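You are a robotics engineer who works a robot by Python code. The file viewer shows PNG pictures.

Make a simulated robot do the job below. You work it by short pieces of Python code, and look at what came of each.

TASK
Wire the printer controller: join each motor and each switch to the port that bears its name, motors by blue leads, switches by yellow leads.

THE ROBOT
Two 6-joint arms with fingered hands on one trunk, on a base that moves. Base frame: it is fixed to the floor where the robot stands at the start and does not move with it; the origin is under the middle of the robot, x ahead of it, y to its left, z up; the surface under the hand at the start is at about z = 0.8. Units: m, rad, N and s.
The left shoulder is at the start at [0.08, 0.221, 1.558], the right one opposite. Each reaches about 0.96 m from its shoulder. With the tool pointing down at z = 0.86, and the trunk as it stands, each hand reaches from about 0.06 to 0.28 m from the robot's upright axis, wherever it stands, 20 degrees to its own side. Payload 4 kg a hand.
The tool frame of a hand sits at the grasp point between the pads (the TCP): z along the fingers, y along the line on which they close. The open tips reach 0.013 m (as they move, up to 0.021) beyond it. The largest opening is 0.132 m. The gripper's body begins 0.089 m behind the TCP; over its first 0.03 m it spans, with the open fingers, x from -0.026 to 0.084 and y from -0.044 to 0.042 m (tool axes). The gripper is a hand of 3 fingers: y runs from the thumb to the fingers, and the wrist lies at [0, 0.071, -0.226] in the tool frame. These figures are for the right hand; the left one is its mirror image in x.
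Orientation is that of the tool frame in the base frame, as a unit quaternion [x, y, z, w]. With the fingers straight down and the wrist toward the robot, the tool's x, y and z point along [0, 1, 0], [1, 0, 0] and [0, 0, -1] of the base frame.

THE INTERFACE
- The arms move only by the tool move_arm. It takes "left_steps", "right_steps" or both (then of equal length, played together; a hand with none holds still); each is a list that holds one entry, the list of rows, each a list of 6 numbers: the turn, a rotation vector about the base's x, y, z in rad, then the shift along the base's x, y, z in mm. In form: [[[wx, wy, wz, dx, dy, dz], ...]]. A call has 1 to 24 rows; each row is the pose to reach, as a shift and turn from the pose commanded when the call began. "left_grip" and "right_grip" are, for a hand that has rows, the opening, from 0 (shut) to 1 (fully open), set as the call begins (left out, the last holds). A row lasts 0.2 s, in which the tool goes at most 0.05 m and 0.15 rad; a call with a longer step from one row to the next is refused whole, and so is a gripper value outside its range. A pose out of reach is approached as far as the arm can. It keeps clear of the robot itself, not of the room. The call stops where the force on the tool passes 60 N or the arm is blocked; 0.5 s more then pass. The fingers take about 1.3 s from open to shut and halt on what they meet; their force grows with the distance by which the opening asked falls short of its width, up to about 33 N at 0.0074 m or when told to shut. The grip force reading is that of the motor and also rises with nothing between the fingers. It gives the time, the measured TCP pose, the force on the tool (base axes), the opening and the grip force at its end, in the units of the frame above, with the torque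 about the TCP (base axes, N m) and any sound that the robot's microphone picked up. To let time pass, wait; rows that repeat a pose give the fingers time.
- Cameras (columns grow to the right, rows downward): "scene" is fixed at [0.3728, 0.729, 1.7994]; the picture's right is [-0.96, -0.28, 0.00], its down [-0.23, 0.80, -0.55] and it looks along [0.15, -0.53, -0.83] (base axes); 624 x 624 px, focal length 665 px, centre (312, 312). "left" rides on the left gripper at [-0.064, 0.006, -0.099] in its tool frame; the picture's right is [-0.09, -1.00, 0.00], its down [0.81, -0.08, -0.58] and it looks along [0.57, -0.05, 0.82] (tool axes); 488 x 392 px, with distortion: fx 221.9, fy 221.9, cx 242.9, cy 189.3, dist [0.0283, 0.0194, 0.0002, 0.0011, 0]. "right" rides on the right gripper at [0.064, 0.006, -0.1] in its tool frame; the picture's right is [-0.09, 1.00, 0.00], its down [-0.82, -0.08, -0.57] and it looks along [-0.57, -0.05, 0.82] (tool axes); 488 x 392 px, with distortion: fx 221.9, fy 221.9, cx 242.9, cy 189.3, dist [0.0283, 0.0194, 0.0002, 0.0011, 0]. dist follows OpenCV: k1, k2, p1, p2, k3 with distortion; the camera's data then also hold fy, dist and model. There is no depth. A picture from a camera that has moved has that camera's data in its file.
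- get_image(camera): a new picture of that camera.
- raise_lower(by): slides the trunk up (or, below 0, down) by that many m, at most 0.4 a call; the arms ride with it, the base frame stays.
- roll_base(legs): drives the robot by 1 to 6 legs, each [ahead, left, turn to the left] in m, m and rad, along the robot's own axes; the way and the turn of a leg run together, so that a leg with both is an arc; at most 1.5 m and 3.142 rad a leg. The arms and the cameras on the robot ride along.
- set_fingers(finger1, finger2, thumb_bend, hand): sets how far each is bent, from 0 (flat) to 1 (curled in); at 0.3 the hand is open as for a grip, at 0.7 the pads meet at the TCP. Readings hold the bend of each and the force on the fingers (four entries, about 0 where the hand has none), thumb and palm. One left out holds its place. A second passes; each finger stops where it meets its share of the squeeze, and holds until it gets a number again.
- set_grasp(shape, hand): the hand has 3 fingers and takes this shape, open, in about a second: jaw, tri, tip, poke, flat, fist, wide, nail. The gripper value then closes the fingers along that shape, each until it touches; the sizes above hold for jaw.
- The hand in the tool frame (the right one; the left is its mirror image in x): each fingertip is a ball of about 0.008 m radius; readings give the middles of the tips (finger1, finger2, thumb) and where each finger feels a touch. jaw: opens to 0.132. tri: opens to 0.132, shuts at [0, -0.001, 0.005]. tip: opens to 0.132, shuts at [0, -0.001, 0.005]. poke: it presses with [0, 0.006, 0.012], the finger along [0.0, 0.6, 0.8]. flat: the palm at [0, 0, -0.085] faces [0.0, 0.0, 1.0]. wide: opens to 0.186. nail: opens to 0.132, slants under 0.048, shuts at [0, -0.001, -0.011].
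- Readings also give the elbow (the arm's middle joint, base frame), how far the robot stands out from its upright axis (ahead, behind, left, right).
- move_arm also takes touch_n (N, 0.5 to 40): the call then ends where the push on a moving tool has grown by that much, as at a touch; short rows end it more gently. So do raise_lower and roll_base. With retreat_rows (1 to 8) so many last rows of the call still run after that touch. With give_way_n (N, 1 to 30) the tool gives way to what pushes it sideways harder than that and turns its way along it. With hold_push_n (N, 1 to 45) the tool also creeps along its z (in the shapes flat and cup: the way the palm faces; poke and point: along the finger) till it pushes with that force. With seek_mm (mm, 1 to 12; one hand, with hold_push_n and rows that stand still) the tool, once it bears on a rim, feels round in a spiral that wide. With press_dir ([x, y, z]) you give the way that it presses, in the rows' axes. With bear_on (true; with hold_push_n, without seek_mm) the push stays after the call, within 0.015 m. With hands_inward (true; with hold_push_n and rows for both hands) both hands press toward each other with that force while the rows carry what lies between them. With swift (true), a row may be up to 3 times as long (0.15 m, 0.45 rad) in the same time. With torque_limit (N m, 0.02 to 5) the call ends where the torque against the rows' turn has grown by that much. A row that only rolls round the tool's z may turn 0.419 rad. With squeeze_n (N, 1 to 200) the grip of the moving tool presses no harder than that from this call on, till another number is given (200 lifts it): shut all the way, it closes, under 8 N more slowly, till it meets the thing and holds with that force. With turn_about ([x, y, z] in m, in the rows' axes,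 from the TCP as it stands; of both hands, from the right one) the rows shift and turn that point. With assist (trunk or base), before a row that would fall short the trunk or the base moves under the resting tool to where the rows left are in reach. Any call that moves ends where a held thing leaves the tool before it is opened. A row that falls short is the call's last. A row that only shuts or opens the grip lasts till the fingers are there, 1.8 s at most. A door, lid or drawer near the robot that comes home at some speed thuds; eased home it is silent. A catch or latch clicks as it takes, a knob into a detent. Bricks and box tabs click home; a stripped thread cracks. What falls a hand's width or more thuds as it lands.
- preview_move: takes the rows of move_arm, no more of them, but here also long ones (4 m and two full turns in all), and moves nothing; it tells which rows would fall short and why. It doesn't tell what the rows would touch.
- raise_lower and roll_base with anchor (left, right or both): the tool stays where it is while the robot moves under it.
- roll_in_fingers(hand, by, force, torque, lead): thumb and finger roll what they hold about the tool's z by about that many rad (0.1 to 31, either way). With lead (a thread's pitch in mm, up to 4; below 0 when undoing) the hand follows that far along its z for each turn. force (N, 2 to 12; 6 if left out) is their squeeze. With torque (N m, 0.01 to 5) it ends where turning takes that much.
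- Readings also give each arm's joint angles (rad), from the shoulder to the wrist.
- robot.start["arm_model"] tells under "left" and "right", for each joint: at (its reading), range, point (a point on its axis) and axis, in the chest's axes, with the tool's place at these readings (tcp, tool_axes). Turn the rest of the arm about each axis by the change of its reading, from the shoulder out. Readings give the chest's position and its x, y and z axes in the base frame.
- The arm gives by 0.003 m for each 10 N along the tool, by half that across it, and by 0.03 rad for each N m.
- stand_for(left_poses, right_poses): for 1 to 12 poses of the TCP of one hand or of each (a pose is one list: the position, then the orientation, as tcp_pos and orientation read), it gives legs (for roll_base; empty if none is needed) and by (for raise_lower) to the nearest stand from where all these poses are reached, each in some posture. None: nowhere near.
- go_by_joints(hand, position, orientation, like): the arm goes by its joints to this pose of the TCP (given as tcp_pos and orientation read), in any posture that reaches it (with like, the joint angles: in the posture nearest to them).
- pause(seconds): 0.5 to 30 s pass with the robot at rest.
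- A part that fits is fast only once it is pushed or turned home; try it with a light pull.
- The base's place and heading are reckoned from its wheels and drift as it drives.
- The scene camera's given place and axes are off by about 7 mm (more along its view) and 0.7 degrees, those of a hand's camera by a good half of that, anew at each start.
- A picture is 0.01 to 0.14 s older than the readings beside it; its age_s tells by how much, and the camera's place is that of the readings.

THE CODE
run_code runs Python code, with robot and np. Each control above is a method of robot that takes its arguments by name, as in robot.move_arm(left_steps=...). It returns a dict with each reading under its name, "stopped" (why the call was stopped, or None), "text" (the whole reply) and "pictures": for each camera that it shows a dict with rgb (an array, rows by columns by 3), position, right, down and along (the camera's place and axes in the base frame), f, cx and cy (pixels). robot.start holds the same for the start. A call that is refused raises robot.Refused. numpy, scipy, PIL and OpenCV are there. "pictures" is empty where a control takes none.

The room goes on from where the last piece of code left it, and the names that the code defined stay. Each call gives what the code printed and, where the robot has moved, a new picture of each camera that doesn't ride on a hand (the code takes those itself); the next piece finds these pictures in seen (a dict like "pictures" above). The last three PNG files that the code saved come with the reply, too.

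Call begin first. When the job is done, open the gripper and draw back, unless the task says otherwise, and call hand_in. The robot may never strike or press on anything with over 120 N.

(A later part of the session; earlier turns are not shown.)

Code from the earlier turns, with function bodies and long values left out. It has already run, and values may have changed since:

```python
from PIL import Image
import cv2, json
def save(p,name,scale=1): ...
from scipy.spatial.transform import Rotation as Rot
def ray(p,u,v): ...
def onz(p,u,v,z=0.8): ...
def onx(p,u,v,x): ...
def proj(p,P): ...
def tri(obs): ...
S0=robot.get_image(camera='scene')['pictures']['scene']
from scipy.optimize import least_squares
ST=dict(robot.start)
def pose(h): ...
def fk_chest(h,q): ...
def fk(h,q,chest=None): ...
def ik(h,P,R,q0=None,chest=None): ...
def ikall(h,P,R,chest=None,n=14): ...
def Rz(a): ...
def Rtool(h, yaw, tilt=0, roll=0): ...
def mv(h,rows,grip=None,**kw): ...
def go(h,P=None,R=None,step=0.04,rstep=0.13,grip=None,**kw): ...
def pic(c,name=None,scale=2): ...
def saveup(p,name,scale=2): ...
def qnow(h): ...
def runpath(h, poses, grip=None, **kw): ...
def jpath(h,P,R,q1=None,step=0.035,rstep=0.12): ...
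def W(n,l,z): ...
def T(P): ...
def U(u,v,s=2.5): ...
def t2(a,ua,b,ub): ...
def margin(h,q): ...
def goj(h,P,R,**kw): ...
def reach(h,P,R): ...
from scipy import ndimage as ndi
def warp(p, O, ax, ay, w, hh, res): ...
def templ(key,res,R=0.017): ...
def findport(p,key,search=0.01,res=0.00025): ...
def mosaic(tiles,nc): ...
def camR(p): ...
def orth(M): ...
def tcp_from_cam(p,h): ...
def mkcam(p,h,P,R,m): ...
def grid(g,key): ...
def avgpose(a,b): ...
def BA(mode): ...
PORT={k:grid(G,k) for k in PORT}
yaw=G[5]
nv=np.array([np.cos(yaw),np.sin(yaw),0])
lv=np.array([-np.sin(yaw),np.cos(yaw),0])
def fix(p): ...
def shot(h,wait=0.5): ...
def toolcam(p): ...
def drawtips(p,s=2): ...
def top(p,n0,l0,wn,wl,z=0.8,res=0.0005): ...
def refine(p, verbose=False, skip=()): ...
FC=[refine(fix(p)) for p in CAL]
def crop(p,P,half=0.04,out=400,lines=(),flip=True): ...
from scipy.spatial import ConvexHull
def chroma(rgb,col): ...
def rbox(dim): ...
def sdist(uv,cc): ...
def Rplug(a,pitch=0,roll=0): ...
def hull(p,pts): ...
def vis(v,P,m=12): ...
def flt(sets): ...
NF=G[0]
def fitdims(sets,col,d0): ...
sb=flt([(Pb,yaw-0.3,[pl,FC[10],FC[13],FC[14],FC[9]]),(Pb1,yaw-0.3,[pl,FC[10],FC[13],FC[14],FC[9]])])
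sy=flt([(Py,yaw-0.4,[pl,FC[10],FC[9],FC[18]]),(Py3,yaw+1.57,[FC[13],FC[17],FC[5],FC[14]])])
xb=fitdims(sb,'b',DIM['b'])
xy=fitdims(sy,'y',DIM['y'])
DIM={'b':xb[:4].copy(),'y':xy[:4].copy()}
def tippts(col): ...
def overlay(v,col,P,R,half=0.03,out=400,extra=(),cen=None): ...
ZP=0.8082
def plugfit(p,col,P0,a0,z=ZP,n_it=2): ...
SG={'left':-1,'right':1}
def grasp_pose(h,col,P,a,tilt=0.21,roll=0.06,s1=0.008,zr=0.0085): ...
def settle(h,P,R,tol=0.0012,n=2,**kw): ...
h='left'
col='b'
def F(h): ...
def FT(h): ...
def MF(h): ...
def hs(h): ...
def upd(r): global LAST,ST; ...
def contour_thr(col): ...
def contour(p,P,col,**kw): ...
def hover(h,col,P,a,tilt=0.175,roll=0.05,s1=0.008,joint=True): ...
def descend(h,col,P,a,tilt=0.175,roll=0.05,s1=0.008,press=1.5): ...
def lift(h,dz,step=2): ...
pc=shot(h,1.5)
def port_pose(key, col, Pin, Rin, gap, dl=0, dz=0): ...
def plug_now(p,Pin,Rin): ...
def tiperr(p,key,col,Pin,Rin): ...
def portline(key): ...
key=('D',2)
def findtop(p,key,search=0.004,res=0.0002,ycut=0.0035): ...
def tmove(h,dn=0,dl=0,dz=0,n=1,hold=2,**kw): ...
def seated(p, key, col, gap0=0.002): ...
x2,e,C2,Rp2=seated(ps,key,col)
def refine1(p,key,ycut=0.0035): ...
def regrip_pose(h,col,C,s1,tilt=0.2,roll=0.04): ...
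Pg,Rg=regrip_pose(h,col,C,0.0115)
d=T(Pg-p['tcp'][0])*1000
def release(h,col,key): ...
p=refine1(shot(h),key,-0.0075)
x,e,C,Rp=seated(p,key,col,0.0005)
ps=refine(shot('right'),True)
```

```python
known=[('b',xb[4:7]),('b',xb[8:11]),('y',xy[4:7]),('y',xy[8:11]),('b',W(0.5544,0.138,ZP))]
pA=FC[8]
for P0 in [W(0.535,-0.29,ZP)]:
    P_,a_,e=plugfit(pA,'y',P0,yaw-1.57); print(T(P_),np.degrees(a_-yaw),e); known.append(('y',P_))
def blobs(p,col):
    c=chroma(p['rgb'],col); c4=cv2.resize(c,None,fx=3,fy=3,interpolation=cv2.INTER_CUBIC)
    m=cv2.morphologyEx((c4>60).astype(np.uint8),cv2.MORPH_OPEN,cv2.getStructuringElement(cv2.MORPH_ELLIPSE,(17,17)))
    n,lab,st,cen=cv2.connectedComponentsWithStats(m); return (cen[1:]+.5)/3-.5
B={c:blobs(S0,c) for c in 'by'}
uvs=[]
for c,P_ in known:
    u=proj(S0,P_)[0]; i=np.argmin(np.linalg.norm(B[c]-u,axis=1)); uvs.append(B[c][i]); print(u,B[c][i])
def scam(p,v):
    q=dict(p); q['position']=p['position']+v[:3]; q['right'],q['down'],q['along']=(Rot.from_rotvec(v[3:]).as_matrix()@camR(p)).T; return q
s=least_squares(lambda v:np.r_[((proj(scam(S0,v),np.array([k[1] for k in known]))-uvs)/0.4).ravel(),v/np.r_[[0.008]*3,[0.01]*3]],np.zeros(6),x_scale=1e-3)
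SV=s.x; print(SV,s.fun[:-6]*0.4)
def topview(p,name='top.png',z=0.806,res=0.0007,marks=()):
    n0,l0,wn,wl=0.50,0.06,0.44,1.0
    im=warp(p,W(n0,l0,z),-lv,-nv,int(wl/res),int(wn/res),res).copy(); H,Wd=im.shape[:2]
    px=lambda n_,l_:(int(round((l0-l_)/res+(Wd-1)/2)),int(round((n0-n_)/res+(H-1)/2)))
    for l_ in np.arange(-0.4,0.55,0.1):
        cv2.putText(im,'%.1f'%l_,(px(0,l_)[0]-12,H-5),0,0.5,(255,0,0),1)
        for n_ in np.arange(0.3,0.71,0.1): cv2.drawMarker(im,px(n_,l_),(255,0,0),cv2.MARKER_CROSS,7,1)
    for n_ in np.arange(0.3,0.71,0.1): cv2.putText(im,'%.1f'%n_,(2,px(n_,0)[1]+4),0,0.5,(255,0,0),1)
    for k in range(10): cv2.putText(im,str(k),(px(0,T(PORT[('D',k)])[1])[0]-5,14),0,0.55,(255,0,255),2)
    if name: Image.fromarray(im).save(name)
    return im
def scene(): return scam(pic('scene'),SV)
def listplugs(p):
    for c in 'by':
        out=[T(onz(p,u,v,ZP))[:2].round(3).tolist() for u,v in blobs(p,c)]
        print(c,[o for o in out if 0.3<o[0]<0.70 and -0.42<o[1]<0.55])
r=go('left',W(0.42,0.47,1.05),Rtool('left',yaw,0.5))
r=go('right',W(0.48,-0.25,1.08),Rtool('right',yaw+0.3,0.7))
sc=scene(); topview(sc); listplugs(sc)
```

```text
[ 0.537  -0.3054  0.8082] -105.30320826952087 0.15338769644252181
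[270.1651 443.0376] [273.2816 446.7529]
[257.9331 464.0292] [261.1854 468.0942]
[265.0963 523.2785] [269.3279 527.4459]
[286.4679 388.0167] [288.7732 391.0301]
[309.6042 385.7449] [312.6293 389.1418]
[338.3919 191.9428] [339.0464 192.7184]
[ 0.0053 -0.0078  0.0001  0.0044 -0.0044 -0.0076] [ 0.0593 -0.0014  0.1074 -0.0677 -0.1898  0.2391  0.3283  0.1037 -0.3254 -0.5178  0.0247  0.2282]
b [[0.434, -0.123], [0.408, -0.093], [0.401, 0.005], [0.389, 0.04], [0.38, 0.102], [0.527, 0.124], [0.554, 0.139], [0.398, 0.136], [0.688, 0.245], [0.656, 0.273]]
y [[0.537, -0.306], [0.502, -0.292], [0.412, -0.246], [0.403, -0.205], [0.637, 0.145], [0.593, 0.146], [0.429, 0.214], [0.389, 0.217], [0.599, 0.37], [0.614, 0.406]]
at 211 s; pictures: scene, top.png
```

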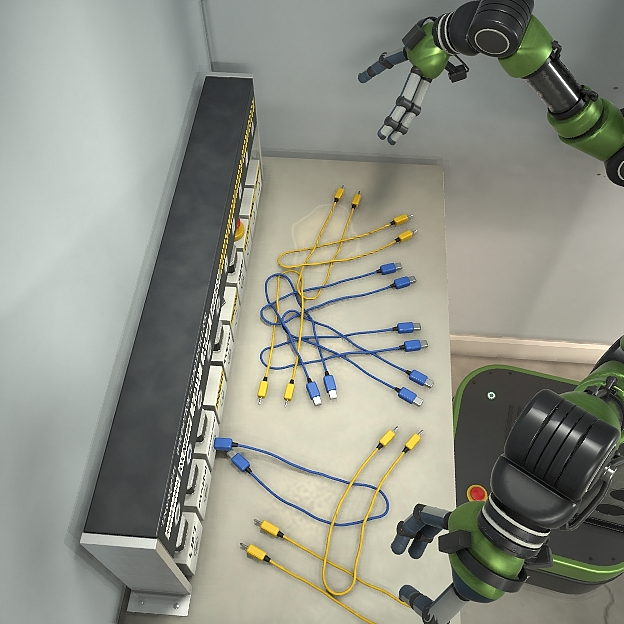

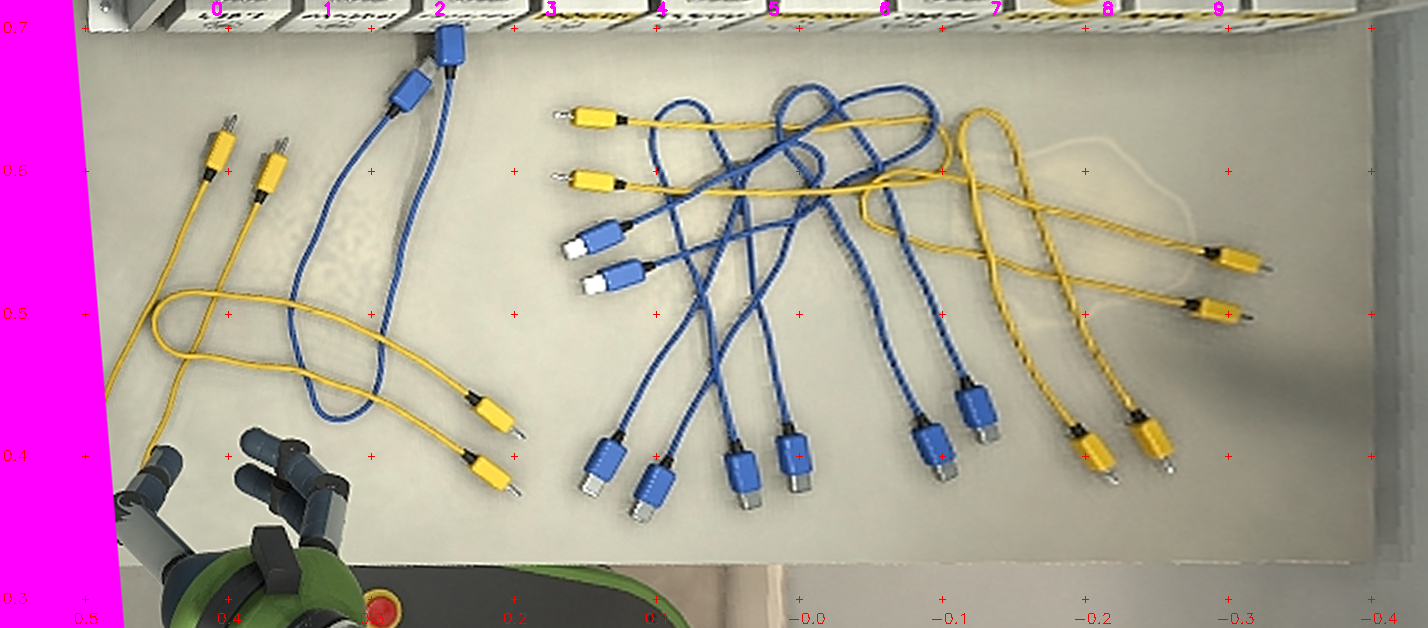

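```python
for tl in [-0.1,0,0.1,0.2]:
    print(tl,reach('right',W(0.57,-0.03,0.90),Rtool('right',yaw+0.4,tl)))
r=goj('right',W(0.55,-0.03,0.89),Rtool('right',yaw+0.4,0.1))
p=shot('right')
im=warp(p,W(0.58,-0.03,0.806),-lv,-nv,1500,800,0.00027); Image.fromarray(im).save('a.png')
im=warp(FC[5],W(0.6,-0.03,0.806),-lv,-nv,1500,700,0.00027); Image.fromarray(im).save('b.png')
```

```text
-0.1 True
0 True
0.1 True
0.2 True
at 214 s; pictures: scene, a.png, b.png
```

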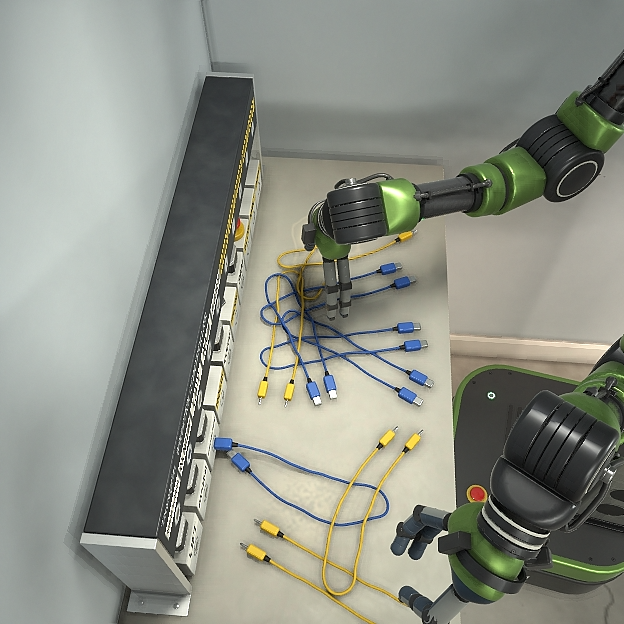

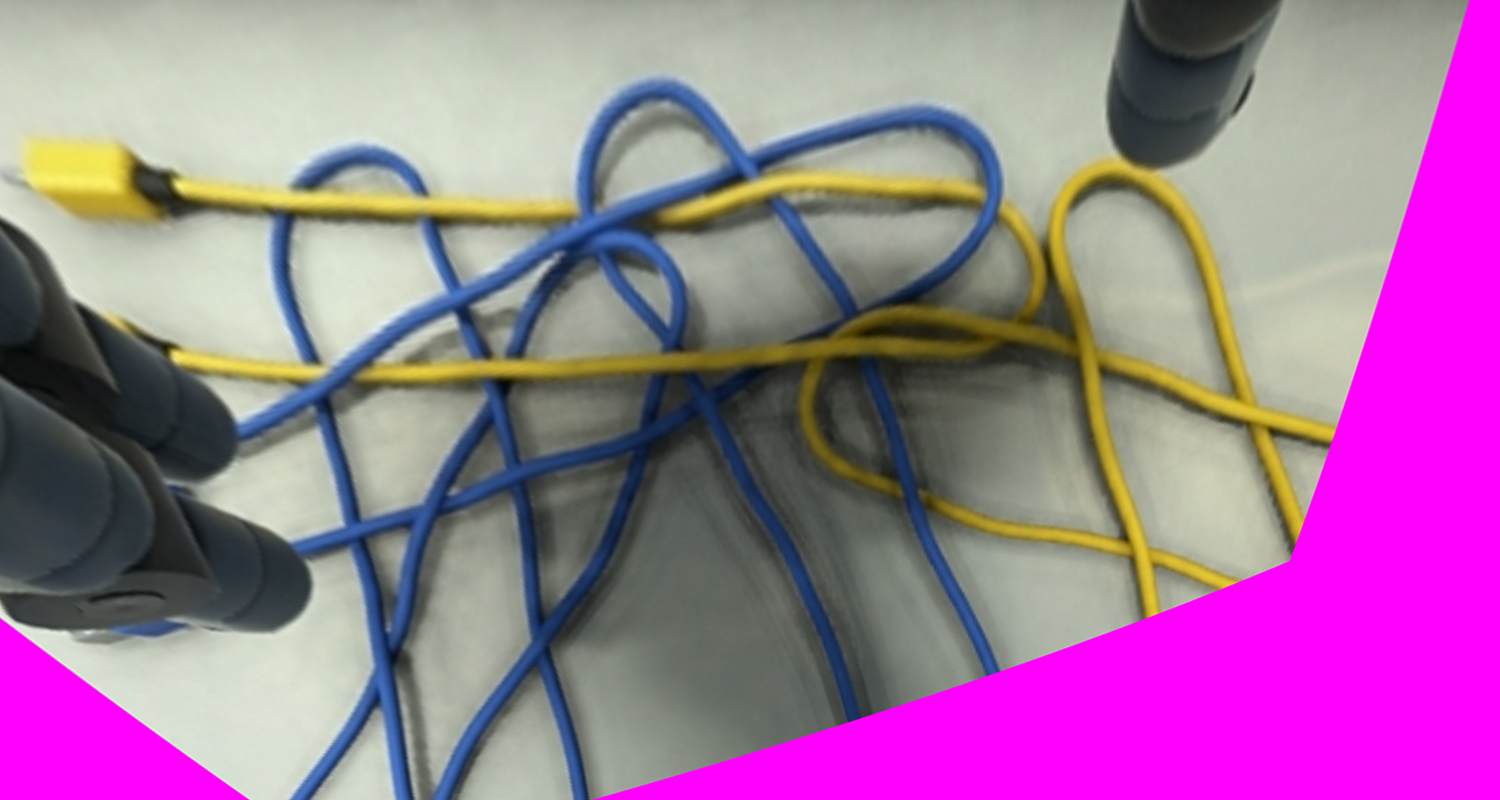

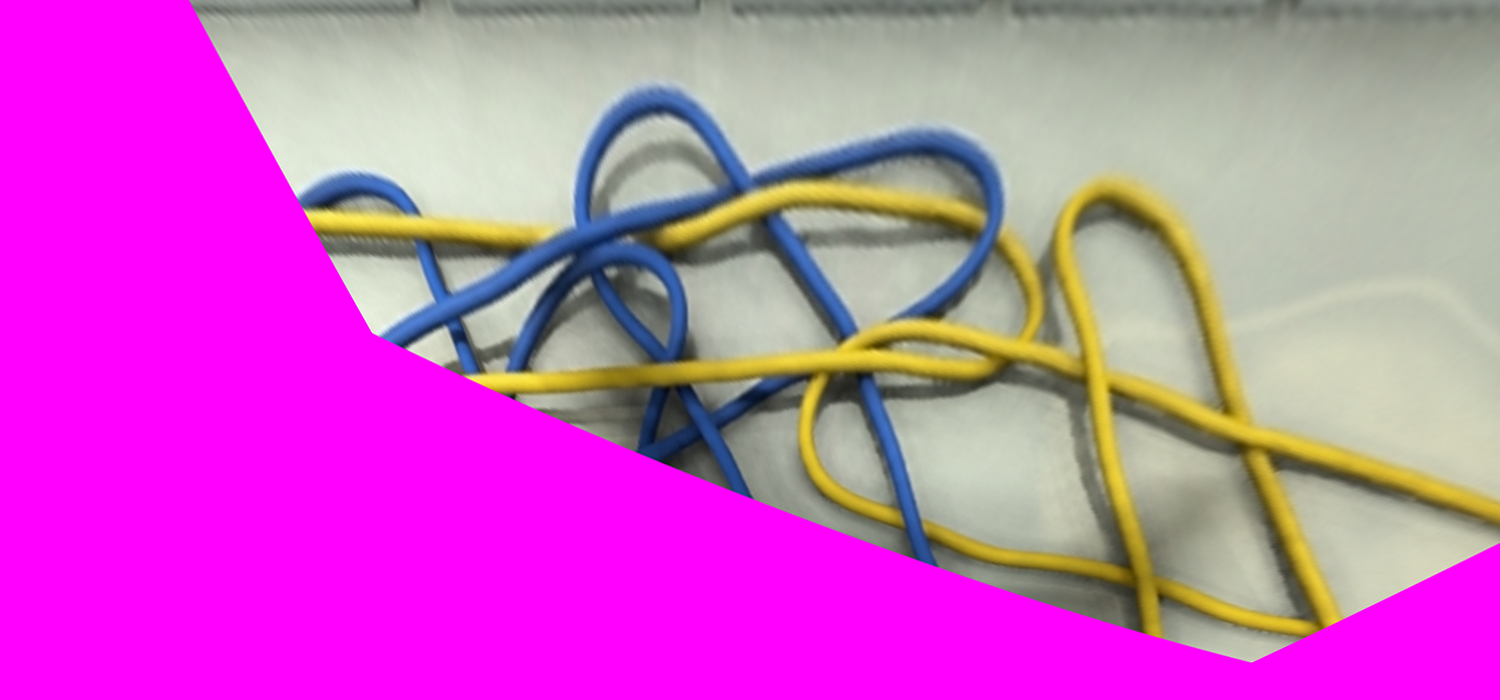

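```python
def seed(h,rel):
    # rel: plug yaw relative to the panel normal, unwrapped
    if h=='left': return np.array([0.1,0.2,0,1.5,-0.7*np.cos(rel),-1.5,np.clip(-1.5+rel,-2.9,2.9)])
    return np.array([-0.4,0.3,0,1.4,-0.7*np.cos(rel),-1.5,np.clip(-1.5-rel,-2.9,2.9)])
def unwrap(h,a):
    rel=(a-yaw+np.pi)%(2*np.pi)-np.pi
    if h=='left' and rel<-1.75: rel+=2*np.pi
    if h=='right' and rel>1.75: rel-=2*np.pi
    return rel
def solve(h,P,R,rel,dz=0):
    ch=(np.array(ST['chest position'])+[0,0,dz],np.array(ST['chest axes']).T)
    q,e=ik(h,P,R,seed(h,rel),ch); return q,(e<3e-3 and q[5]<0),min(margin(h,q),q[3]-0.3)
def graspinfo(col,n_,l_,deg,dzs=(0.15,0.08,0,-0.08)):
    out=[]
    for h in['left','right']:
        s=h[0]+':'
        for dz in dzs:
            a=yaw+np.radians(deg); Pg,Rg=grasp_pose(h,col,W(n_,l_,ZP),a,0.175,0.05)
            q,ok,m=solve(h,Pg,Rg,unwrap(h,a),dz); s+=(' %.2f(q7 %.1f)'%(m,q[6]) if ok else '     --     ')
        out.append(s)
    print(col,n_,l_,deg,' | '.join(out))
for x in [('y',.429,.214,-130),('y',.389,.217,-130),('y',.599,.37,-24),('y',.614,.406,-24),('y',.637,.145,85),('y',.593,.146,85),('y',.537,-.306,-105),('y',.502,-.292,-105),('y',.412,-.246,-152),('y',.403,-.205,-150),('b',.554,.139,114),('b',.527,.124,110),('b',.398,.136,152),('b',.38,.102,152),('b',.389,.04,-170),('b',.401,.005,-175),('b',.408,-.093,-162),('b',.434,-.123,-162),('b',.656,.273,-40)]: graspinfo(*x)
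for dz in (0.15,0.08,0,-0.08):
    for h in['left','right']:
        for r_ in 'DU':
            s=''
            for k in range(10):
                q,ok,m=solve(h,PORT[(r_,k)]-nv*0.018+[0,0,0.008],Rtool(h,yaw,0.175,SG[h]*0.05),0,dz); s+=(' %5.2f'%m if ok else '   -- ')
            print(dz,h[0],r_,s)
```

```text
y 0.429 0.214 -130 l: 0.91(q7 1.9) 0.75(q7 2.1) 0.56(q7 2.2) 0.36(q7 2.4) | r:     --          --          --      0.31(q7 1.5)
y 0.389 0.217 -130 l: 0.88(q7 1.9) 0.73(q7 2.0) 0.54(q7 2.2) 0.35(q7 2.3) | r:     --          --      0.06(q7 1.4) 0.24(q7 1.6)
y 0.599 0.37 -24 l: 0.62(q7 -1.9) 0.96(q7 -2.0) 0.84(q7 -2.2) 0.66(q7 -2.3) | r:     --          --          --          --     
y 0.614 0.406 -24 l: 0.47(q7 -1.9) 0.86(q7 -2.1) 0.79(q7 -2.2) 0.70(q7 -2.3) | r:     --          --          --          --     
y 0.637 0.145 85 l:     --          --          --          --      | r:     --          --          --      0.44(q7 -2.3)
y 0.593 0.146 85 l:     --      0.12(q7 0.2)     --          --      | r:     --          --      0.38(q7 -2.2) 0.69(q7 -2.3)
y 0.537 -0.306 -105 l:     --          --          --          --      | r:     --          --          --          --     
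y 0.502 -0.292 -105 l:     --          --          --          --      | r:     --      0.10(q7 0.3)     --          --     
y 0.412 -0.246 -152 l: 0.28(q7 2.6) 0.17(q7 2.8) 0.06(q7 2.9)     --      | r: 0.34(q7 1.0) 0.11(q7 1.1)     --          --     
y 0.403 -0.205 -150 l: 0.31(q7 2.7) 0.15(q7 2.9) 0.05(q7 2.9)     --      | r: 0.35(q7 1.0) 0.13(q7 1.1)     --          --     
b 0.554 0.139 114 l:     --      0.08(q7 0.7)     --          --      | r:     --          --          --          --     
b 0.527 0.124 110 l: 0.19(q7 0.6) 0.02(q7 0.6)     --          --      | r:     --          --          --          --     
b 0.398 0.136 152 l: 0.35(q7 1.2) 0.16(q7 1.3)     --          --      | r: 0.36(q7 2.3) 0.43(q7 2.6) 0.30(q7 2.7) 0.20(q7 2.8)
b 0.38 0.102 152 l: 0.40(q7 1.3) 0.22(q7 1.4) 0.03(q7 1.5)     --      | r: 0.59(q7 2.4) 0.45(q7 2.6) 0.32(q7 2.7) 0.22(q7 2.8)
b 0.389 0.04 -170 l: 0.84(q7 1.9) 0.68(q7 2.0) 0.49(q7 2.1) 0.30(q7 2.3) | r: 0.44(q7 1.6) 0.63(q7 1.8) 0.44(q7 2.0) 0.26(q7 2.1)
b 0.401 0.005 -175 l: 0.85(q7 1.9) 0.68(q7 2.0) 0.49(q7 2.1) 0.30(q7 2.3) | r: 0.51(q7 1.7) 0.63(q7 1.8) 0.43(q7 2.0) 0.25(q7 2.1)
b 0.408 -0.093 -162 l: 0.77(q7 2.2) 0.61(q7 2.4) 0.48(q7 2.5) 0.36(q7 2.6) | r: 0.56(q7 1.4) 0.36(q7 1.5) 0.17(q7 1.7)     --     
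b 0.434 -0.123 -162 l: 0.67(q7 2.2) 0.60(q7 2.4) 0.47(q7 2.5) 0.36(q7 2.6) | r: 0.43(q7 1.3) 0.34(q7 1.4) 0.14(q7 1.6)     --     
b 0.656 0.273 -40 l: 0.43(q7 -1.9) 0.83(q7 -2.1) 0.77(q7 -2.2) 0.68(q7 -2.3) | r:     --          --          --          --     
0.15 l D    --    --    --    --    --    --    --    --    --    -- 
0.15 l U   0.71  0.60  0.51  0.43  0.37  0.34  0.33   --    --    -- 
0.15 r D    --    --    --    --    --    --    --    --    --    -- 
0.15 r U    --    --    --    --    --    --    --   0.17  0.37  0.41
0.08 l D   0.49  0.60  0.63  0.58  0.44  0.08   --    --    --    -- 
0.08 l U   0.54  0.44  0.35  0.27  0.21  0.17  0.18  0.20   --    -- 
0.08 r D    --    --    --    --    --    --    --    --    --    -- 
0.08 r U    --    --    --    --    --    --   0.33  0.39  0.43  0.50
0 l D   0.71  0.61  0.51  0.43  0.37  0.34  0.33   --    --    -- 
0 l U   0.37  0.27  0.19  0.11  0.05  0.01  0.01  0.06   --    -- 
0 r D    --    --    --    --    --    --    --   0.16  0.36  0.41
0 r U    --    --    --    --    --   0.26  0.20  0.22  0.26  0.33
-0.08 l D   0.52  0.42  0.33  0.25  0.19  0.15  0.16  0.25   --    -- 
-0.08 l U   0.21  0.12  0.04   --    --    --    --    --   0.08   -- 
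-0.08 r D    --    --    --    --    --    --   0.38  0.37  0.41  0.48
-0.08 r U    --    --    --    --    --   0.08  0.06  0.08  0.12  0.18
at 214 s; pictures: none, as the robot has not moved
```

```python
def trunk(dz_abs,anchor='both'):
    by=1.41+dz_abs-ST['chest position'][2]
    if abs(by)<0.012: return
    r=upd(robot.raise_lower(by=float(by),anchor=anchor) if anchor else robot.raise_lower(by=float(by)))
    if r['stopped']: print('trunk',r['stopped'])
def checkpath(h,path,zmin=0.84,verbose=True):
    P=np.array([T(p) for p,r in path]); bad=(P[:,2].min()<zmin) or P[:,0].max()>0.675 or P[:,1].min()<-0.34
    if bad and verbose: print('path limits',P.min(0),P.max(0))
    return not bad
def travel(h,P,R,rel,zmin=0.85,**kw):
    q1,ok,m=solve(h,P,R,rel)
    assert ok,('no ik',q1)
    path,_=jpath(h,P,R,q1)
    # raise the path where it would dip
    z0=min(pose(h)[0][2],P[2],max(zmin,0)); zl=min(pose(h)[0][2],P[2])
    path=[(np.array([p[0],p[1],max(p[2],zl)]),r) for p,r in path]
    assert checkpath(h,path,zmin=0.82)
    return runpath(h,path,**kw)
def approach(h,col,n_,l_,deg,tilt=0.175,roll=0.05,s1=0.008,up=0.06):
    a=yaw+np.radians(deg); P=W(n_,l_,ZP); Pg,Rg=grasp_pose(h,col,P,a,tilt,roll,s1)
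    travel(h,Pg+[0,0,up],Rg,unwrap(h,a),grip=(DIM[col][1]+0.010)/0.132)
    Pg,Rg=grasp_pose(h,col,P,a,tilt,roll,s1); go(h,Pg+[0,0,0.035],Rg,step=0.02)
    p=shot(h); P,a,e=plugfit(p,col,P,a); print('plug',T(P),round(np.degrees(a-yaw),1),round(e,2))
    P,a,p=hover(h,col,P,a,tilt,roll,s1)
    im=cv2.resize(p['rgb'][::-1,::-1],None,fx=1.8,fy=1.8,interpolation=cv2.INTER_CUBIC)
    Image.fromarray(np.hstack([overlay(p,col,P,Rplug(a),out=im.shape[0],half=0.04),im])).save('a.png')
    return P,a
def inhand(p,col,Pin,Rin):
    c=toolcam(p); cc=contour(c,Pin,col); pts0=rbox(DIM[col])
    def mk(x): return Pin+Rin@[x[0],x[1],0],Rin@Rz(x[2])
    def f(x):
        C,R=mk(x); return sdist(proj(c,pts0@R.T+C),cc)
    x=np.zeros(3)
    for fs,ls in[(0.6,'soft_l1'),(0.3,'cauchy')]:
        s=least_squares(f,x,x_scale=[1e-3,1e-3,0.05],loss=ls,f_scale=fs); x=s.x
    return mk(x),np.r_[x[:2]*1000,np.degrees(x[2]),np.median(abs(s.fun))]
HELD={}
def grab(h,col,P,a,tilt=0.175,roll=0.05,s1=0.008,sq=6,up=15):
    descend(h,col,P,a,tilt,roll,s1,press=1.8)
    pa=shot(h); P2,a2,e=plugfit(pa,col,P,a); Pa_,Ra_=pa['tcp']; Pin=Ra_.T@(P2-Pa_); Rin=Ra_.T@Rplug(a2)
    Pg,Rg=grasp_pose(h,col,P2,a2,tilt,roll,s1); d=Rplug(a2).T@(Pg-Pa_)*1000; print('Pin',Pin*1000,'off',d,round(np.degrees(a2-a),1),round(e,2))
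    if np.hypot(d[0],d[1])>1.2 and np.hypot(d[0],d[1])<4:
        dd=(Pg-Pa_)*1000; mv(h,[[0,0,0,0,0,1.2],[0,0,0,dd[0],dd[1],1.2],[0,0,0,dd[0],dd[1],1.2],[0,0,0,dd[0],dd[1],0],[0,0,0,dd[0],dd[1],0]])
        pa=shot(h); P2,a2,e=plugfit(pa,col,P2,a2); Pa_,Ra_=pa['tcp']; Pin=Ra_.T@(P2-Pa_); Rin=Ra_.T@Rplug(a2); print('Pin',Pin*1000,ST[h+'_finger forces'])
    mv(h,[[0]*6]*8,grip=0,squeeze_n=sq); pb=shot(h)
    lift(h,up); pc=shot(h,1.0); hs(h)
    print('moved in hand',inhand(pc,col,Pin,Rin)[1])
    HELD[h]=dict(col=col,Pin=Pin,Rin=Rin,ref=pc)
    Image.fromarray(np.hstack([overlay(toolcam(x),col,Pin,Rin,out=560,half=0.033) for x in(pa,pb,pc)])).save('b.png')
r=go('right',W(0.5,-0.15,1.0),Rtool('right',yaw+0.3,0.6))
h='left';col='y'
P,a=approach(h,col,0.599,0.370,-24)
grab(h,col,P,a)
```

```text
plug [0.5995 0.3697 0.8082] -24.6 0.27
plug [0.6011 0.3686 0.8082] -23.529441653309885 0.4447221076565313
down: z-err 0.7 [0.3, 0.0, 0.0, 0.0, 2.0, 0.1] [None, None, [-0.0056, -0.0201, 0.0136]]
Pin [ 4.8738 -2.0744  8.9295] off [-0.2509  0.9001  0.2223] -0.3 0.38
left tcp [0.5945 0.3693 0.8306] w 0.0103 ff [2.7, 3.3, 0.0, 0.0, 6.0, 0.0] F [-0.1149 -0.1204  0.07  ] tips [[-0.013, 0.0115, 0.0046], [0.0127, 0.0104, 0.0054], [0.0, -0.0133, 0.0045]] bend [0.68, 0.68, 0.66] touch [[-0.0116, 0.0061, 0.0042], [0.0113, 0.0056, 0.0051], [0.0002, -0.0068, 0.0038]] sound []
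moved in hand [ 1.2041 -1.0039  1.826   1.0476]
at 230 s; pictures: scene, a.png, b.png
```

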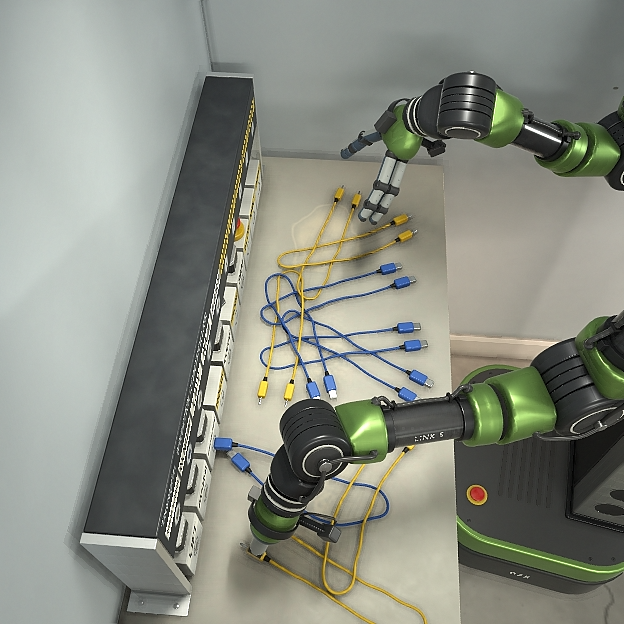

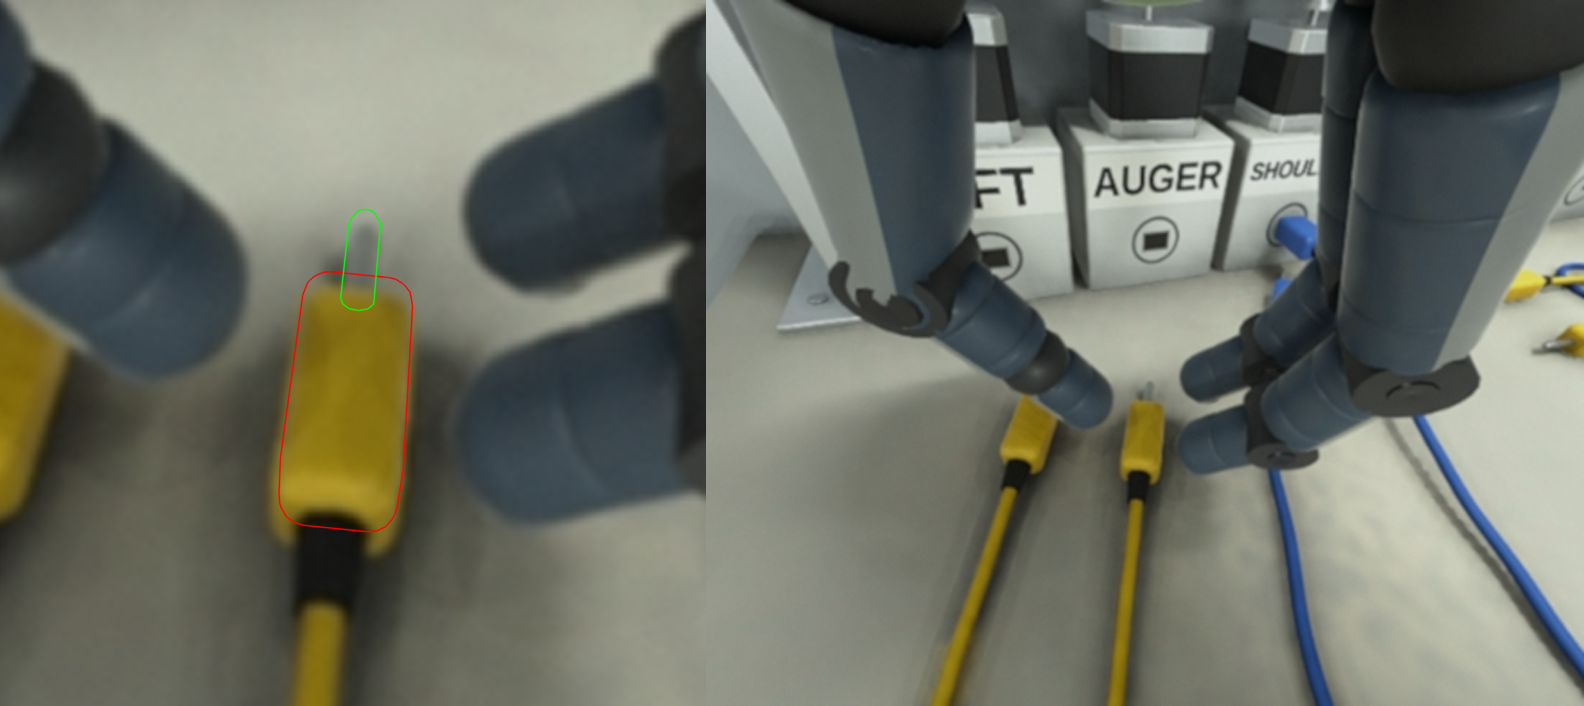

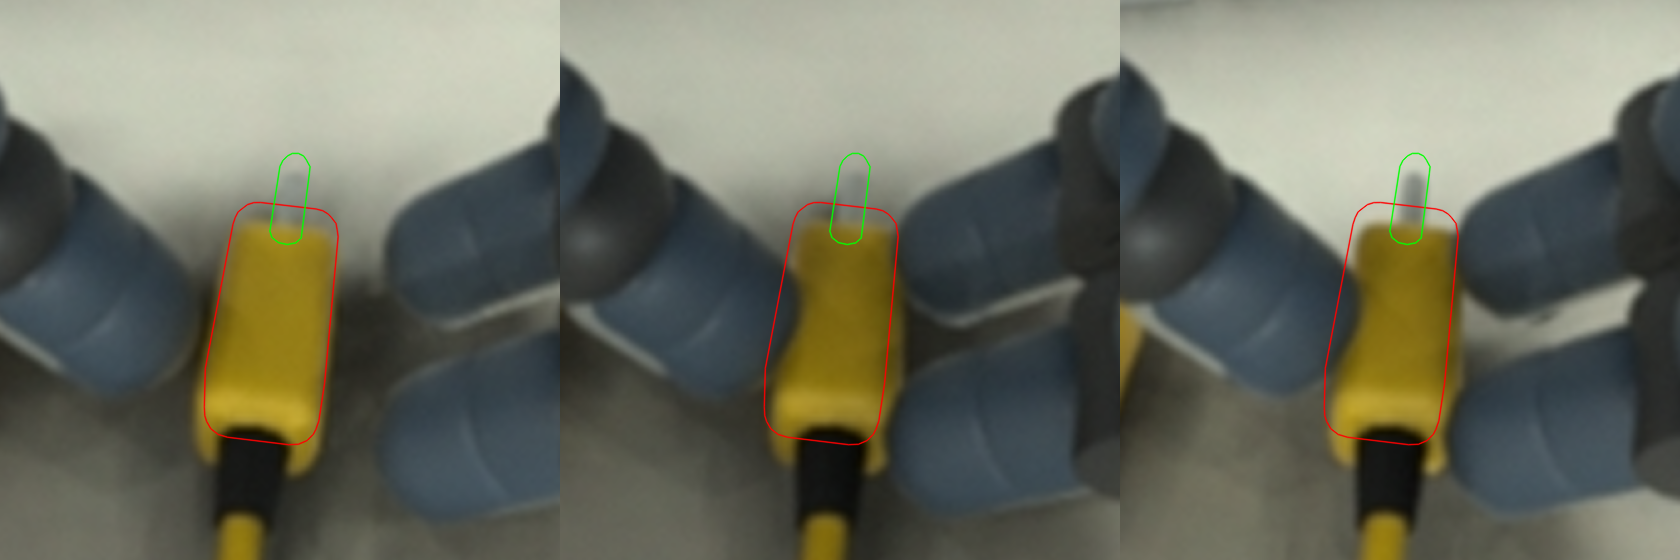

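```python
def contour(p,P,col,half=0.035,s=4,thr=None):
    if thr is None: thr=42 if col=='b' else 30
    uv=proj(p,P)[0]; d=np.linalg.norm(P-p['position']); da=(P-p['position'])@p['along']; hp=int(p['f']*half/da*d/da)+3
    x0=int(uv[0])-hp;y0=int(uv[1])-hp
    c=chroma(p['rgb'],col); c=cv2.copyMakeBorder(c,400,400,400,400,cv2.BORDER_CONSTANT,value=0)[y0+400:y0+400+2*hp,x0+400:x0+400+2*hp]
    mx=ndi.gaussian_filter(ndi.maximum_filter(c,5),0.7)
    c4=cv2.resize(c,None,fx=s,fy=s,interpolation=cv2.INTER_CUBIC); m4=cv2.resize(mx,None,fx=s,fy=s,interpolation=cv2.INTER_LINEAR)
    m=((c4>0.5*m4)&(c4>thr)).astype(np.uint8); pm=p['f']/da*s
    k=max(3,int(2*0.003*pm)|1); ker=cv2.getStructuringElement(cv2.MORPH_ELLIPSE,(k,k))
    mo=cv2.morphologyEx(m,cv2.MORPH_OPEN,ker); n,lab=cv2.connectedComponents(mo)
    if n<2: return None
    cen=(uv-[x0,y0]+.5)*s; ys,xs=np.nonzero(lab); i=np.argmin((xs-cen[0])**2+(ys-cen[1])**2)
    mo=(lab==lab[ys[i],xs[i]]).astype(np.uint8)
    for it in range(int(0.0045*pm)): mo=cv2.dilate(mo,np.ones((3,3),np.uint8))&m
    cs,_=cv2.findContours(mo,cv2.RETR_EXTERNAL,cv2.CHAIN_APPROX_NONE); cc=max(cs,key=len)[:,0].astype(float)
    eq=ConvexHull(cc).equations; dd=(cc@eq[:,:2].T+eq[:,2]).max(1)
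    cc=cc[dd>-max(0.0005*pm,0.6*s)]
    cc=(cc+.5)/s-.5+[x0,y0]
    cc=cc[(cc[:,0]>1)&(cc[:,0]<486)&(cc[:,1]>1)&(cc[:,1]<390)] if 'dist' in p else cc
    return cc[::3]
def showc(c,col,Pin,Rin,out=560):
    cc=contour(c,Pin,col); pts=[(np.array([ray(c,*u)[0]+0.1*ray(c,*u)[1]]),(0,255,255)) for u in cc[::4]]
    return overlay(c,col,Pin,Rin,out=out,half=0.033,extra=pts)
H=HELD[h]
(Pin,Rin),x=inhand(H['ref'],col,H['Pin'],H['Rin']); print(x)
(Pin,Rin),x=inhand(H['ref'],col,Pin,Rin); print(x,Pin)
xb=fitdims(sb,'b',DIM['b']); xy=fitdims(sy,'y',DIM['y'])
(Pb_,Rb_),x=inhand(pc,'b',np.array([0.0035,-0.0012,0.0093]),Rtool('left',0,0.175,-0.05).T); print(x)
Image.fromarray(np.hstack([showc(toolcam(H['ref']),col,Pin,Rin),overlay(toolcam(H['ref']),col,Pin,Rin,out=560,half=0.033),showc(toolcam(pc),'b',Pb_,Rb_)])).save('a.png')
```

```text
[-3.3593 -1.077   1.7281  0.2743]
[-0.0153  0.0094 -0.0045  0.2703] [ 0.0015 -0.001   0.0084]
b [28.0427 16.4656 12.835   3.3645] 0.15405801373854544
[0.607  0.2445 0.8083] -22.148785955670345
[0.6216 0.2806 0.8081] -22.25074974992293
y [27.5883 12.5962 12.8317  2.9883] 0.13711931841318936
[0.5987 0.3699 0.8078] -24.380617235563484
[0.5923 0.146  0.8088] 83.7639052016463
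[ 0.0883 -0.7215  0.4573  0.3137]
at 230 s; pictures: a.png
```

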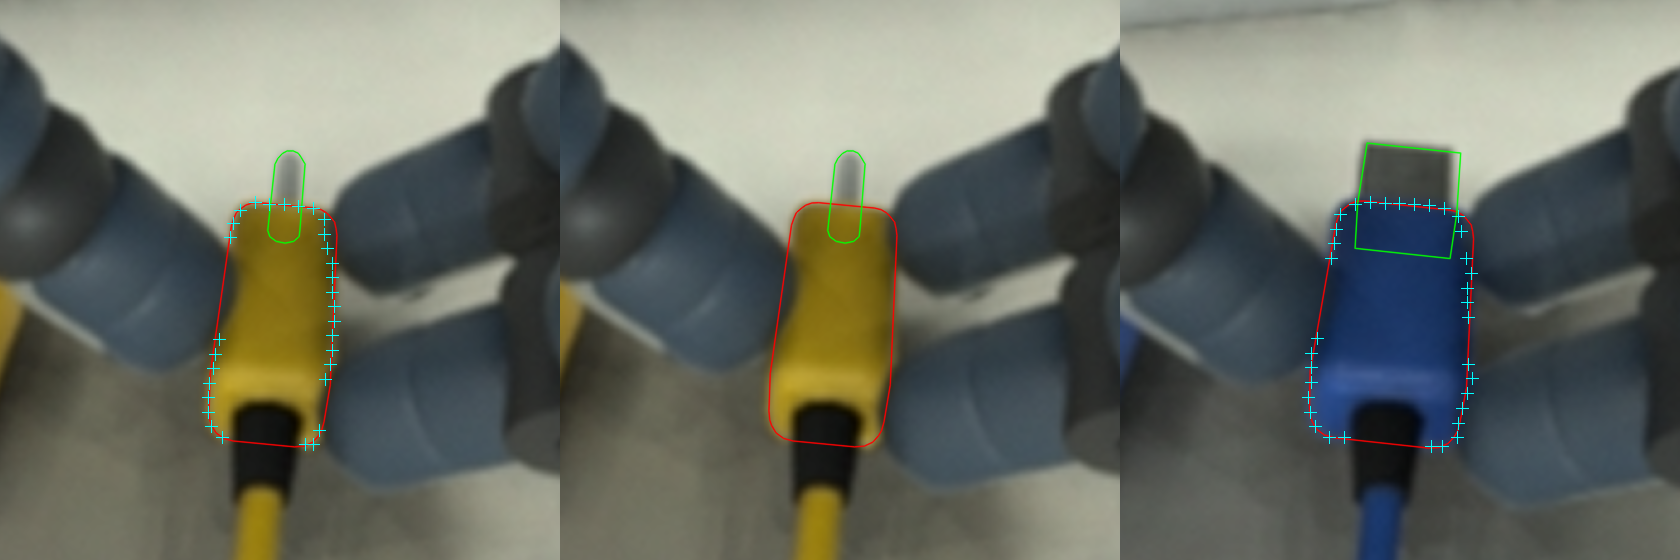

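```python
H['Pin'],H['Rin']=Pin,Rin
def plugpose(h):
    P,R=pose(h); H=HELD[h]; return P+R@H['Pin'],R@H['Rin']
def carry(h,wps,step=0.02,rstep=0.1,fmax=3.0,chunk=8):
    # wps: (n,l,z,deg[,pitch,roll]) of the plug's body; deg unwrapped, relative to the panel normal
    H=HELD[h]; C,Rp=plugpose(h); e=Rot.from_matrix(Rz(-yaw)@Rp).as_euler('ZYX'); 
    a0=H.get('rel',unwrap(h,yaw+e[0])); a0=e[0]+2*np.pi*np.round((a0-e[0])/2/np.pi)
    cur=np.r_[T(C),a0,e[1],e[2]]; poses=[]
    for w in wps:
        w=list(w)+[0]*(6-len(w)); t=np.r_[w[:3],np.radians(w[3:])]
        n=int(max(1,np.ceil(np.linalg.norm(t[:3]-cur[:3])/step),np.ceil(np.linalg.norm(t[3:]-cur[3:])/rstep)))
        for i in range(1,n+1):
            x=cur+(t-cur)*i/n; R=Rplug(yaw+x[3],x[4],x[5])@H['Rin'].T; poses.append((W(*x[:3])-R@H['Pin'],R,x))
        cur=t
    q=qnow(h); mm=9
    for P,R,x in poses:
        q2,err=ik(h,P,R,q); mm=min(mm,margin(h,q2))
        assert err<4e-3 and np.abs(q2-q).max()<0.6,('carry ik',x,q2,err)
        q=q2
    fm=0
    for k in range(0,len(poses),chunk):
        r=runpath(h,[(P,R) for P,R,x in poses[k:k+chunk]]); H['rel']=poses[min(k+chunk,len(poses))-1][2][3]
        f=np.linalg.norm(F(h))
        if f>2: upd(robot.pause(seconds=0.6)); f=np.linalg.norm(MF(h))
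        fm=max(fm,f)
        if r['stopped'] or 'out of reach' in r['text'] or f>fmax or sum(ST[h+'_finger forces'])<3:
            print('carry halted at',poses[min(k+chunk,len(poses))-1][2],T(F(h)),ST[h+'_finger forces']); return False
    print('carried; joint margin %.2f, max force %.1f'%(mm,fm)); return True
def align(h,key,gap=0.011,name='a.png',refit=None):
    H=HELD[h]; col=H['col']
    Pt,Rt=port_pose(key,col,H['Pin'],H['Rin'],gap+0.006); go(h,Pt,Rt,step=0.01,rstep=0.06)
    Pt,Rt=port_pose(key,col,H['Pin'],H['Rin'],gap); go(h,Pt,Rt,step=0.006)
    p=refine1(shot(h),key); (Pn,Rn),x=inhand(p,col,H['Pin'],H['Rin']); x0=inhand(H['ref'],col,H['Pin'],H['Rin'])[1]
    print('in-hand fit',x.round(2),'at pick',x0.round(2))
    if refit if refit is not None else col=='y': H['Pin'],H['Rin']=Pn,Rn
    e,ang=tiperr(p,key,col,H['Pin'],H['Rin']); print('tip',e*1000,ang,p.get('score'),p.get('d'))
    C,Rp=plug_now(p,H['Pin'],H['Rin']); im=cv2.resize(p['rgb'][::-1,::-1],None,fx=1.8,fy=1.8,interpolation=cv2.INTER_CUBIC)
    Image.fromarray(np.hstack([overlay(p,col,C,Rp,out=im.shape[0],half=0.035,extra=[portline(key)],cen=C+Rp[:,0]*0.015),im])).save(name)
    return p
def lk(k): return T(PORT[('D',k)])[1]
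key=('D',3)
ok=carry(h,[(0.60,0.37,0.875,-20),(0.615,lk(3),0.875,0),(0.635,lk(3),0.835,0)])
if ok: p=align(h,key)
```

```text
carried; joint margin 0.26, max force 0.6
in-hand fit [0.03 0.26 1.59 0.21] at pick [ 0.   -0.   -0.    0.27]
tip [-10.5071   0.0221   0.318 ] [ 1.8033 -0.0631  0.1464] 0.7278662 [-0.0004 -0.     -0.0005]
at 238 s; pictures: scene, a.png
```

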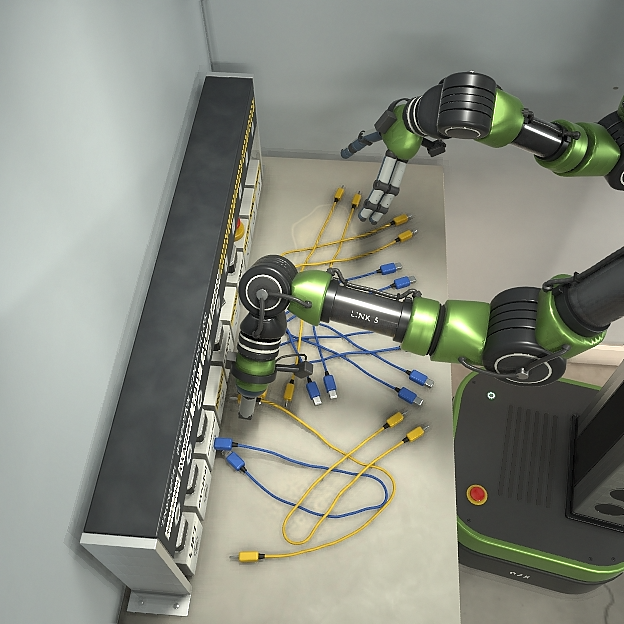

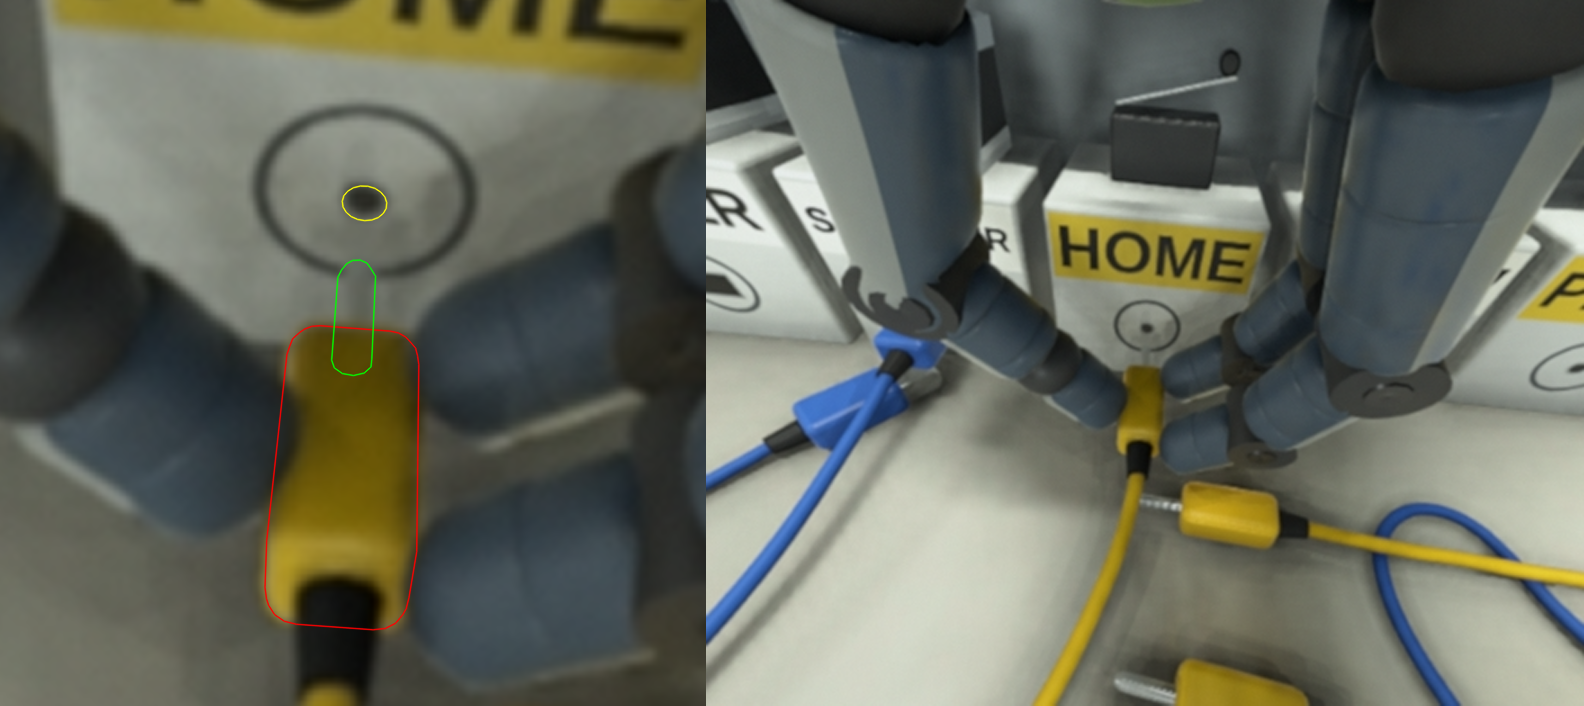

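```python
def heard(): return [l for l in LAST['text'].split('\n') if l.startswith('heard')]
def feed(h,key,off=(0,0)):
    H=HELD[h]; col=H['col']
    Pt,Rt=port_pose(key,col,H['Pin'],H['Rin'],0.008); go(h,Pt,Rt,step=0.004)
    for tgt in (6,):
        p=refine1(shot(h),key); e,ang=tiperr(p,key,col,H['Pin'],H['Rin']); e=e*1000; print('tip',e.round(1),ang.round(1),p.get('score'))
        tmove(h,-e[0]-tgt,-e[1]+off[0],-e[2]+off[1],n=1)
    p=refine1(shot(h),key); e,ang=tiperr(p,key,col,H['Pin'],H['Rin']); e=e*1000; print('tip',e.round(1),p.get('score'))
    tmove(h,-e[0]-2,-e[1]+off[0],-e[2]+off[1],n=2)
    d=-2; log=[]; sq=False; res='deep'
    while True:
        tmove(h,1,hold=2); d+=1; f=T(MF(h)); tn=T(pose(h)[0])[0]
        log.append('%d:%.1f'%(d,-f[0])+('' if np.hypot(f[1],f[2])<1.5 else '(%.1f,%.1f)'%(f[1],f[2])))
        if any('snap' in l for l in heard()): res='snap'
        if d<=4 and -f[0]>4.6: res='blocked'; break
        if d>=4 and not sq: mv(h,[[0]*6]*2,grip=0,squeeze_n=11); sq=True
        if tn>NF-0.0195 or -f[0]>13 or d>=22: break
    print(res,' '.join(log),'tcp n',round(tn,4),ST[h+'_finger forces'])
    return res
def unload(h):
    for i in range(5):
        f=T(MF(h))
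        if f[0]>-3: break
        tmove(h,-min(4,max(1,-f[0]/4)),hold=2)
def gapfit(p,key,col,g0):
    pts0=rbox(DIM[col]); best=None
    for g in (g0-0.002,g0+0.002):
        C=PORT[key]-nv*(0.014+g); cc=contour(p,C,col)
        def f(x): return sdist(proj(p,pts0@Rplug(yaw).T+PORT[key]-nv*(0.014+x[0])+lv*x[1]),cc)
        x=np.array([g,0])
        for fs,ls in[(1,'soft_l1'),(0.3,'cauchy')]:
            s=least_squares(f,x,x_scale=[1e-3,1e-3],loss=ls,f_scale=fs); x=s.x
        if best is None or s.cost<best[0]: best=(s.cost,x,np.median(abs(s.fun)))
    x=best[1]; return x,best[2],PORT[key]-nv*(0.014+x[0])+lv*x[1]
def letgo(h,key,g0=0.003,name='b.png'):
    col=HELD[h]['col']; unload(h)
    mv(h,[[0]*6]*4,grip=(DIM[col][1]+0.011)/0.132)
    tmove(h,-7,0,16,n=3,hold=0)
    p=refine1(shot(h),key,-0.007); x,e,C=gapfit(p,key,col,g0); print('gap,lat',(x*1000).round(1),round(e,2),p.get('score'))
    im=overlay(p,col,C,Rplug(yaw),out=600,half=0.035,extra=[portline(key)])
    if name: Image.fromarray(im).save(name)
    return x,C,p,im
def home(h,key,C,p,s1=0.0115,fend=16.5):
    col=HELD[h]['col']
    Pg,Rg=regrip_pose(h,col,C,s1)
    corr=pose(h)[0]-p['tcp'][0]
    go(h,Pg+corr+[0,0,0.012],Rg,step=0.006); go(h,Pg+corr,Rg,step=0.004)
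    p=refine1(shot(h),key,-0.007); x,e,C2=gapfit(p,key,col,NF-T(C)[0]-0.014)
    Pg,Rg=regrip_pose(h,col,C+lv*((C2-C)@lv),s1); d=T(Pg-p['tcp'][0])*1000; print('regrip corr',d.round(1)); 
    if np.abs(d).max()<3: tmove(h,*d)
    mv(h,[[0]*6]*8,grip=0,squeeze_n=20); print(ST[h+'_finger forces'],T(MF(h)).round(1))
    snap=False; log=[]
    for i in range(24):
        tmove(h,1,hold=2); f=T(MF(h)); tn=T(pose(h)[0])[0]; s_=any('snap' in l for l in heard()); snap|=s_
        log.append('%.1f'%-f[0]+('*' if s_ else '')+('' if np.hypot(f[1],f[2])<2 else '(%.1f,%.1f)'%(f[1],f[2])))
        if -f[0]>(fend if snap else fend+5) or tn>NF-0.0175: break
    print('snap' if snap else 'NO SNAP',' '.join(log),'tcp n',round(tn,4),ST[h+'_finger forces'])
    return snap
res=feed(h,key)
if res!='blocked':
    x,C,p,im=letgo(h,key,0.006)
else:
    p=refine1(shot(h),key); C,Rp=plug_now(p,H['Pin'],H['Rin']); Image.fromarray(overlay(p,col,C,Rp,out=700,half=0.035,extra=[portline(key)],cen=C+Rp[:,0]*0.015)).save('b.png')
```

```text
tip [-9.4 -0.8 -0.1] [-0.1 -0.1  0.2] 0.7722609
tip [-5.6 -0.4 -0.8] 0.7098345
deep -1:0.2 0:0.5 1:-0.1 2:0.1 3:0.2 4:1.8 5:1.4 6:2.3 7:2.8 8:4.0 9:4.5 10:3.6 11:5.2 12:5.8(0.1,2.0) 13:7.0(-0.8,1.8) 14:8.5(-1.3,1.0) 15:10.0(-1.2,2.7) tcp n 0.6786 [5.3, 6.6, 0.0, 0.0, 10.3, 0.0]
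gap,lat [4.1 0.5] 0.26 0.86528516
at 264 s; pictures: scene, b.png
```

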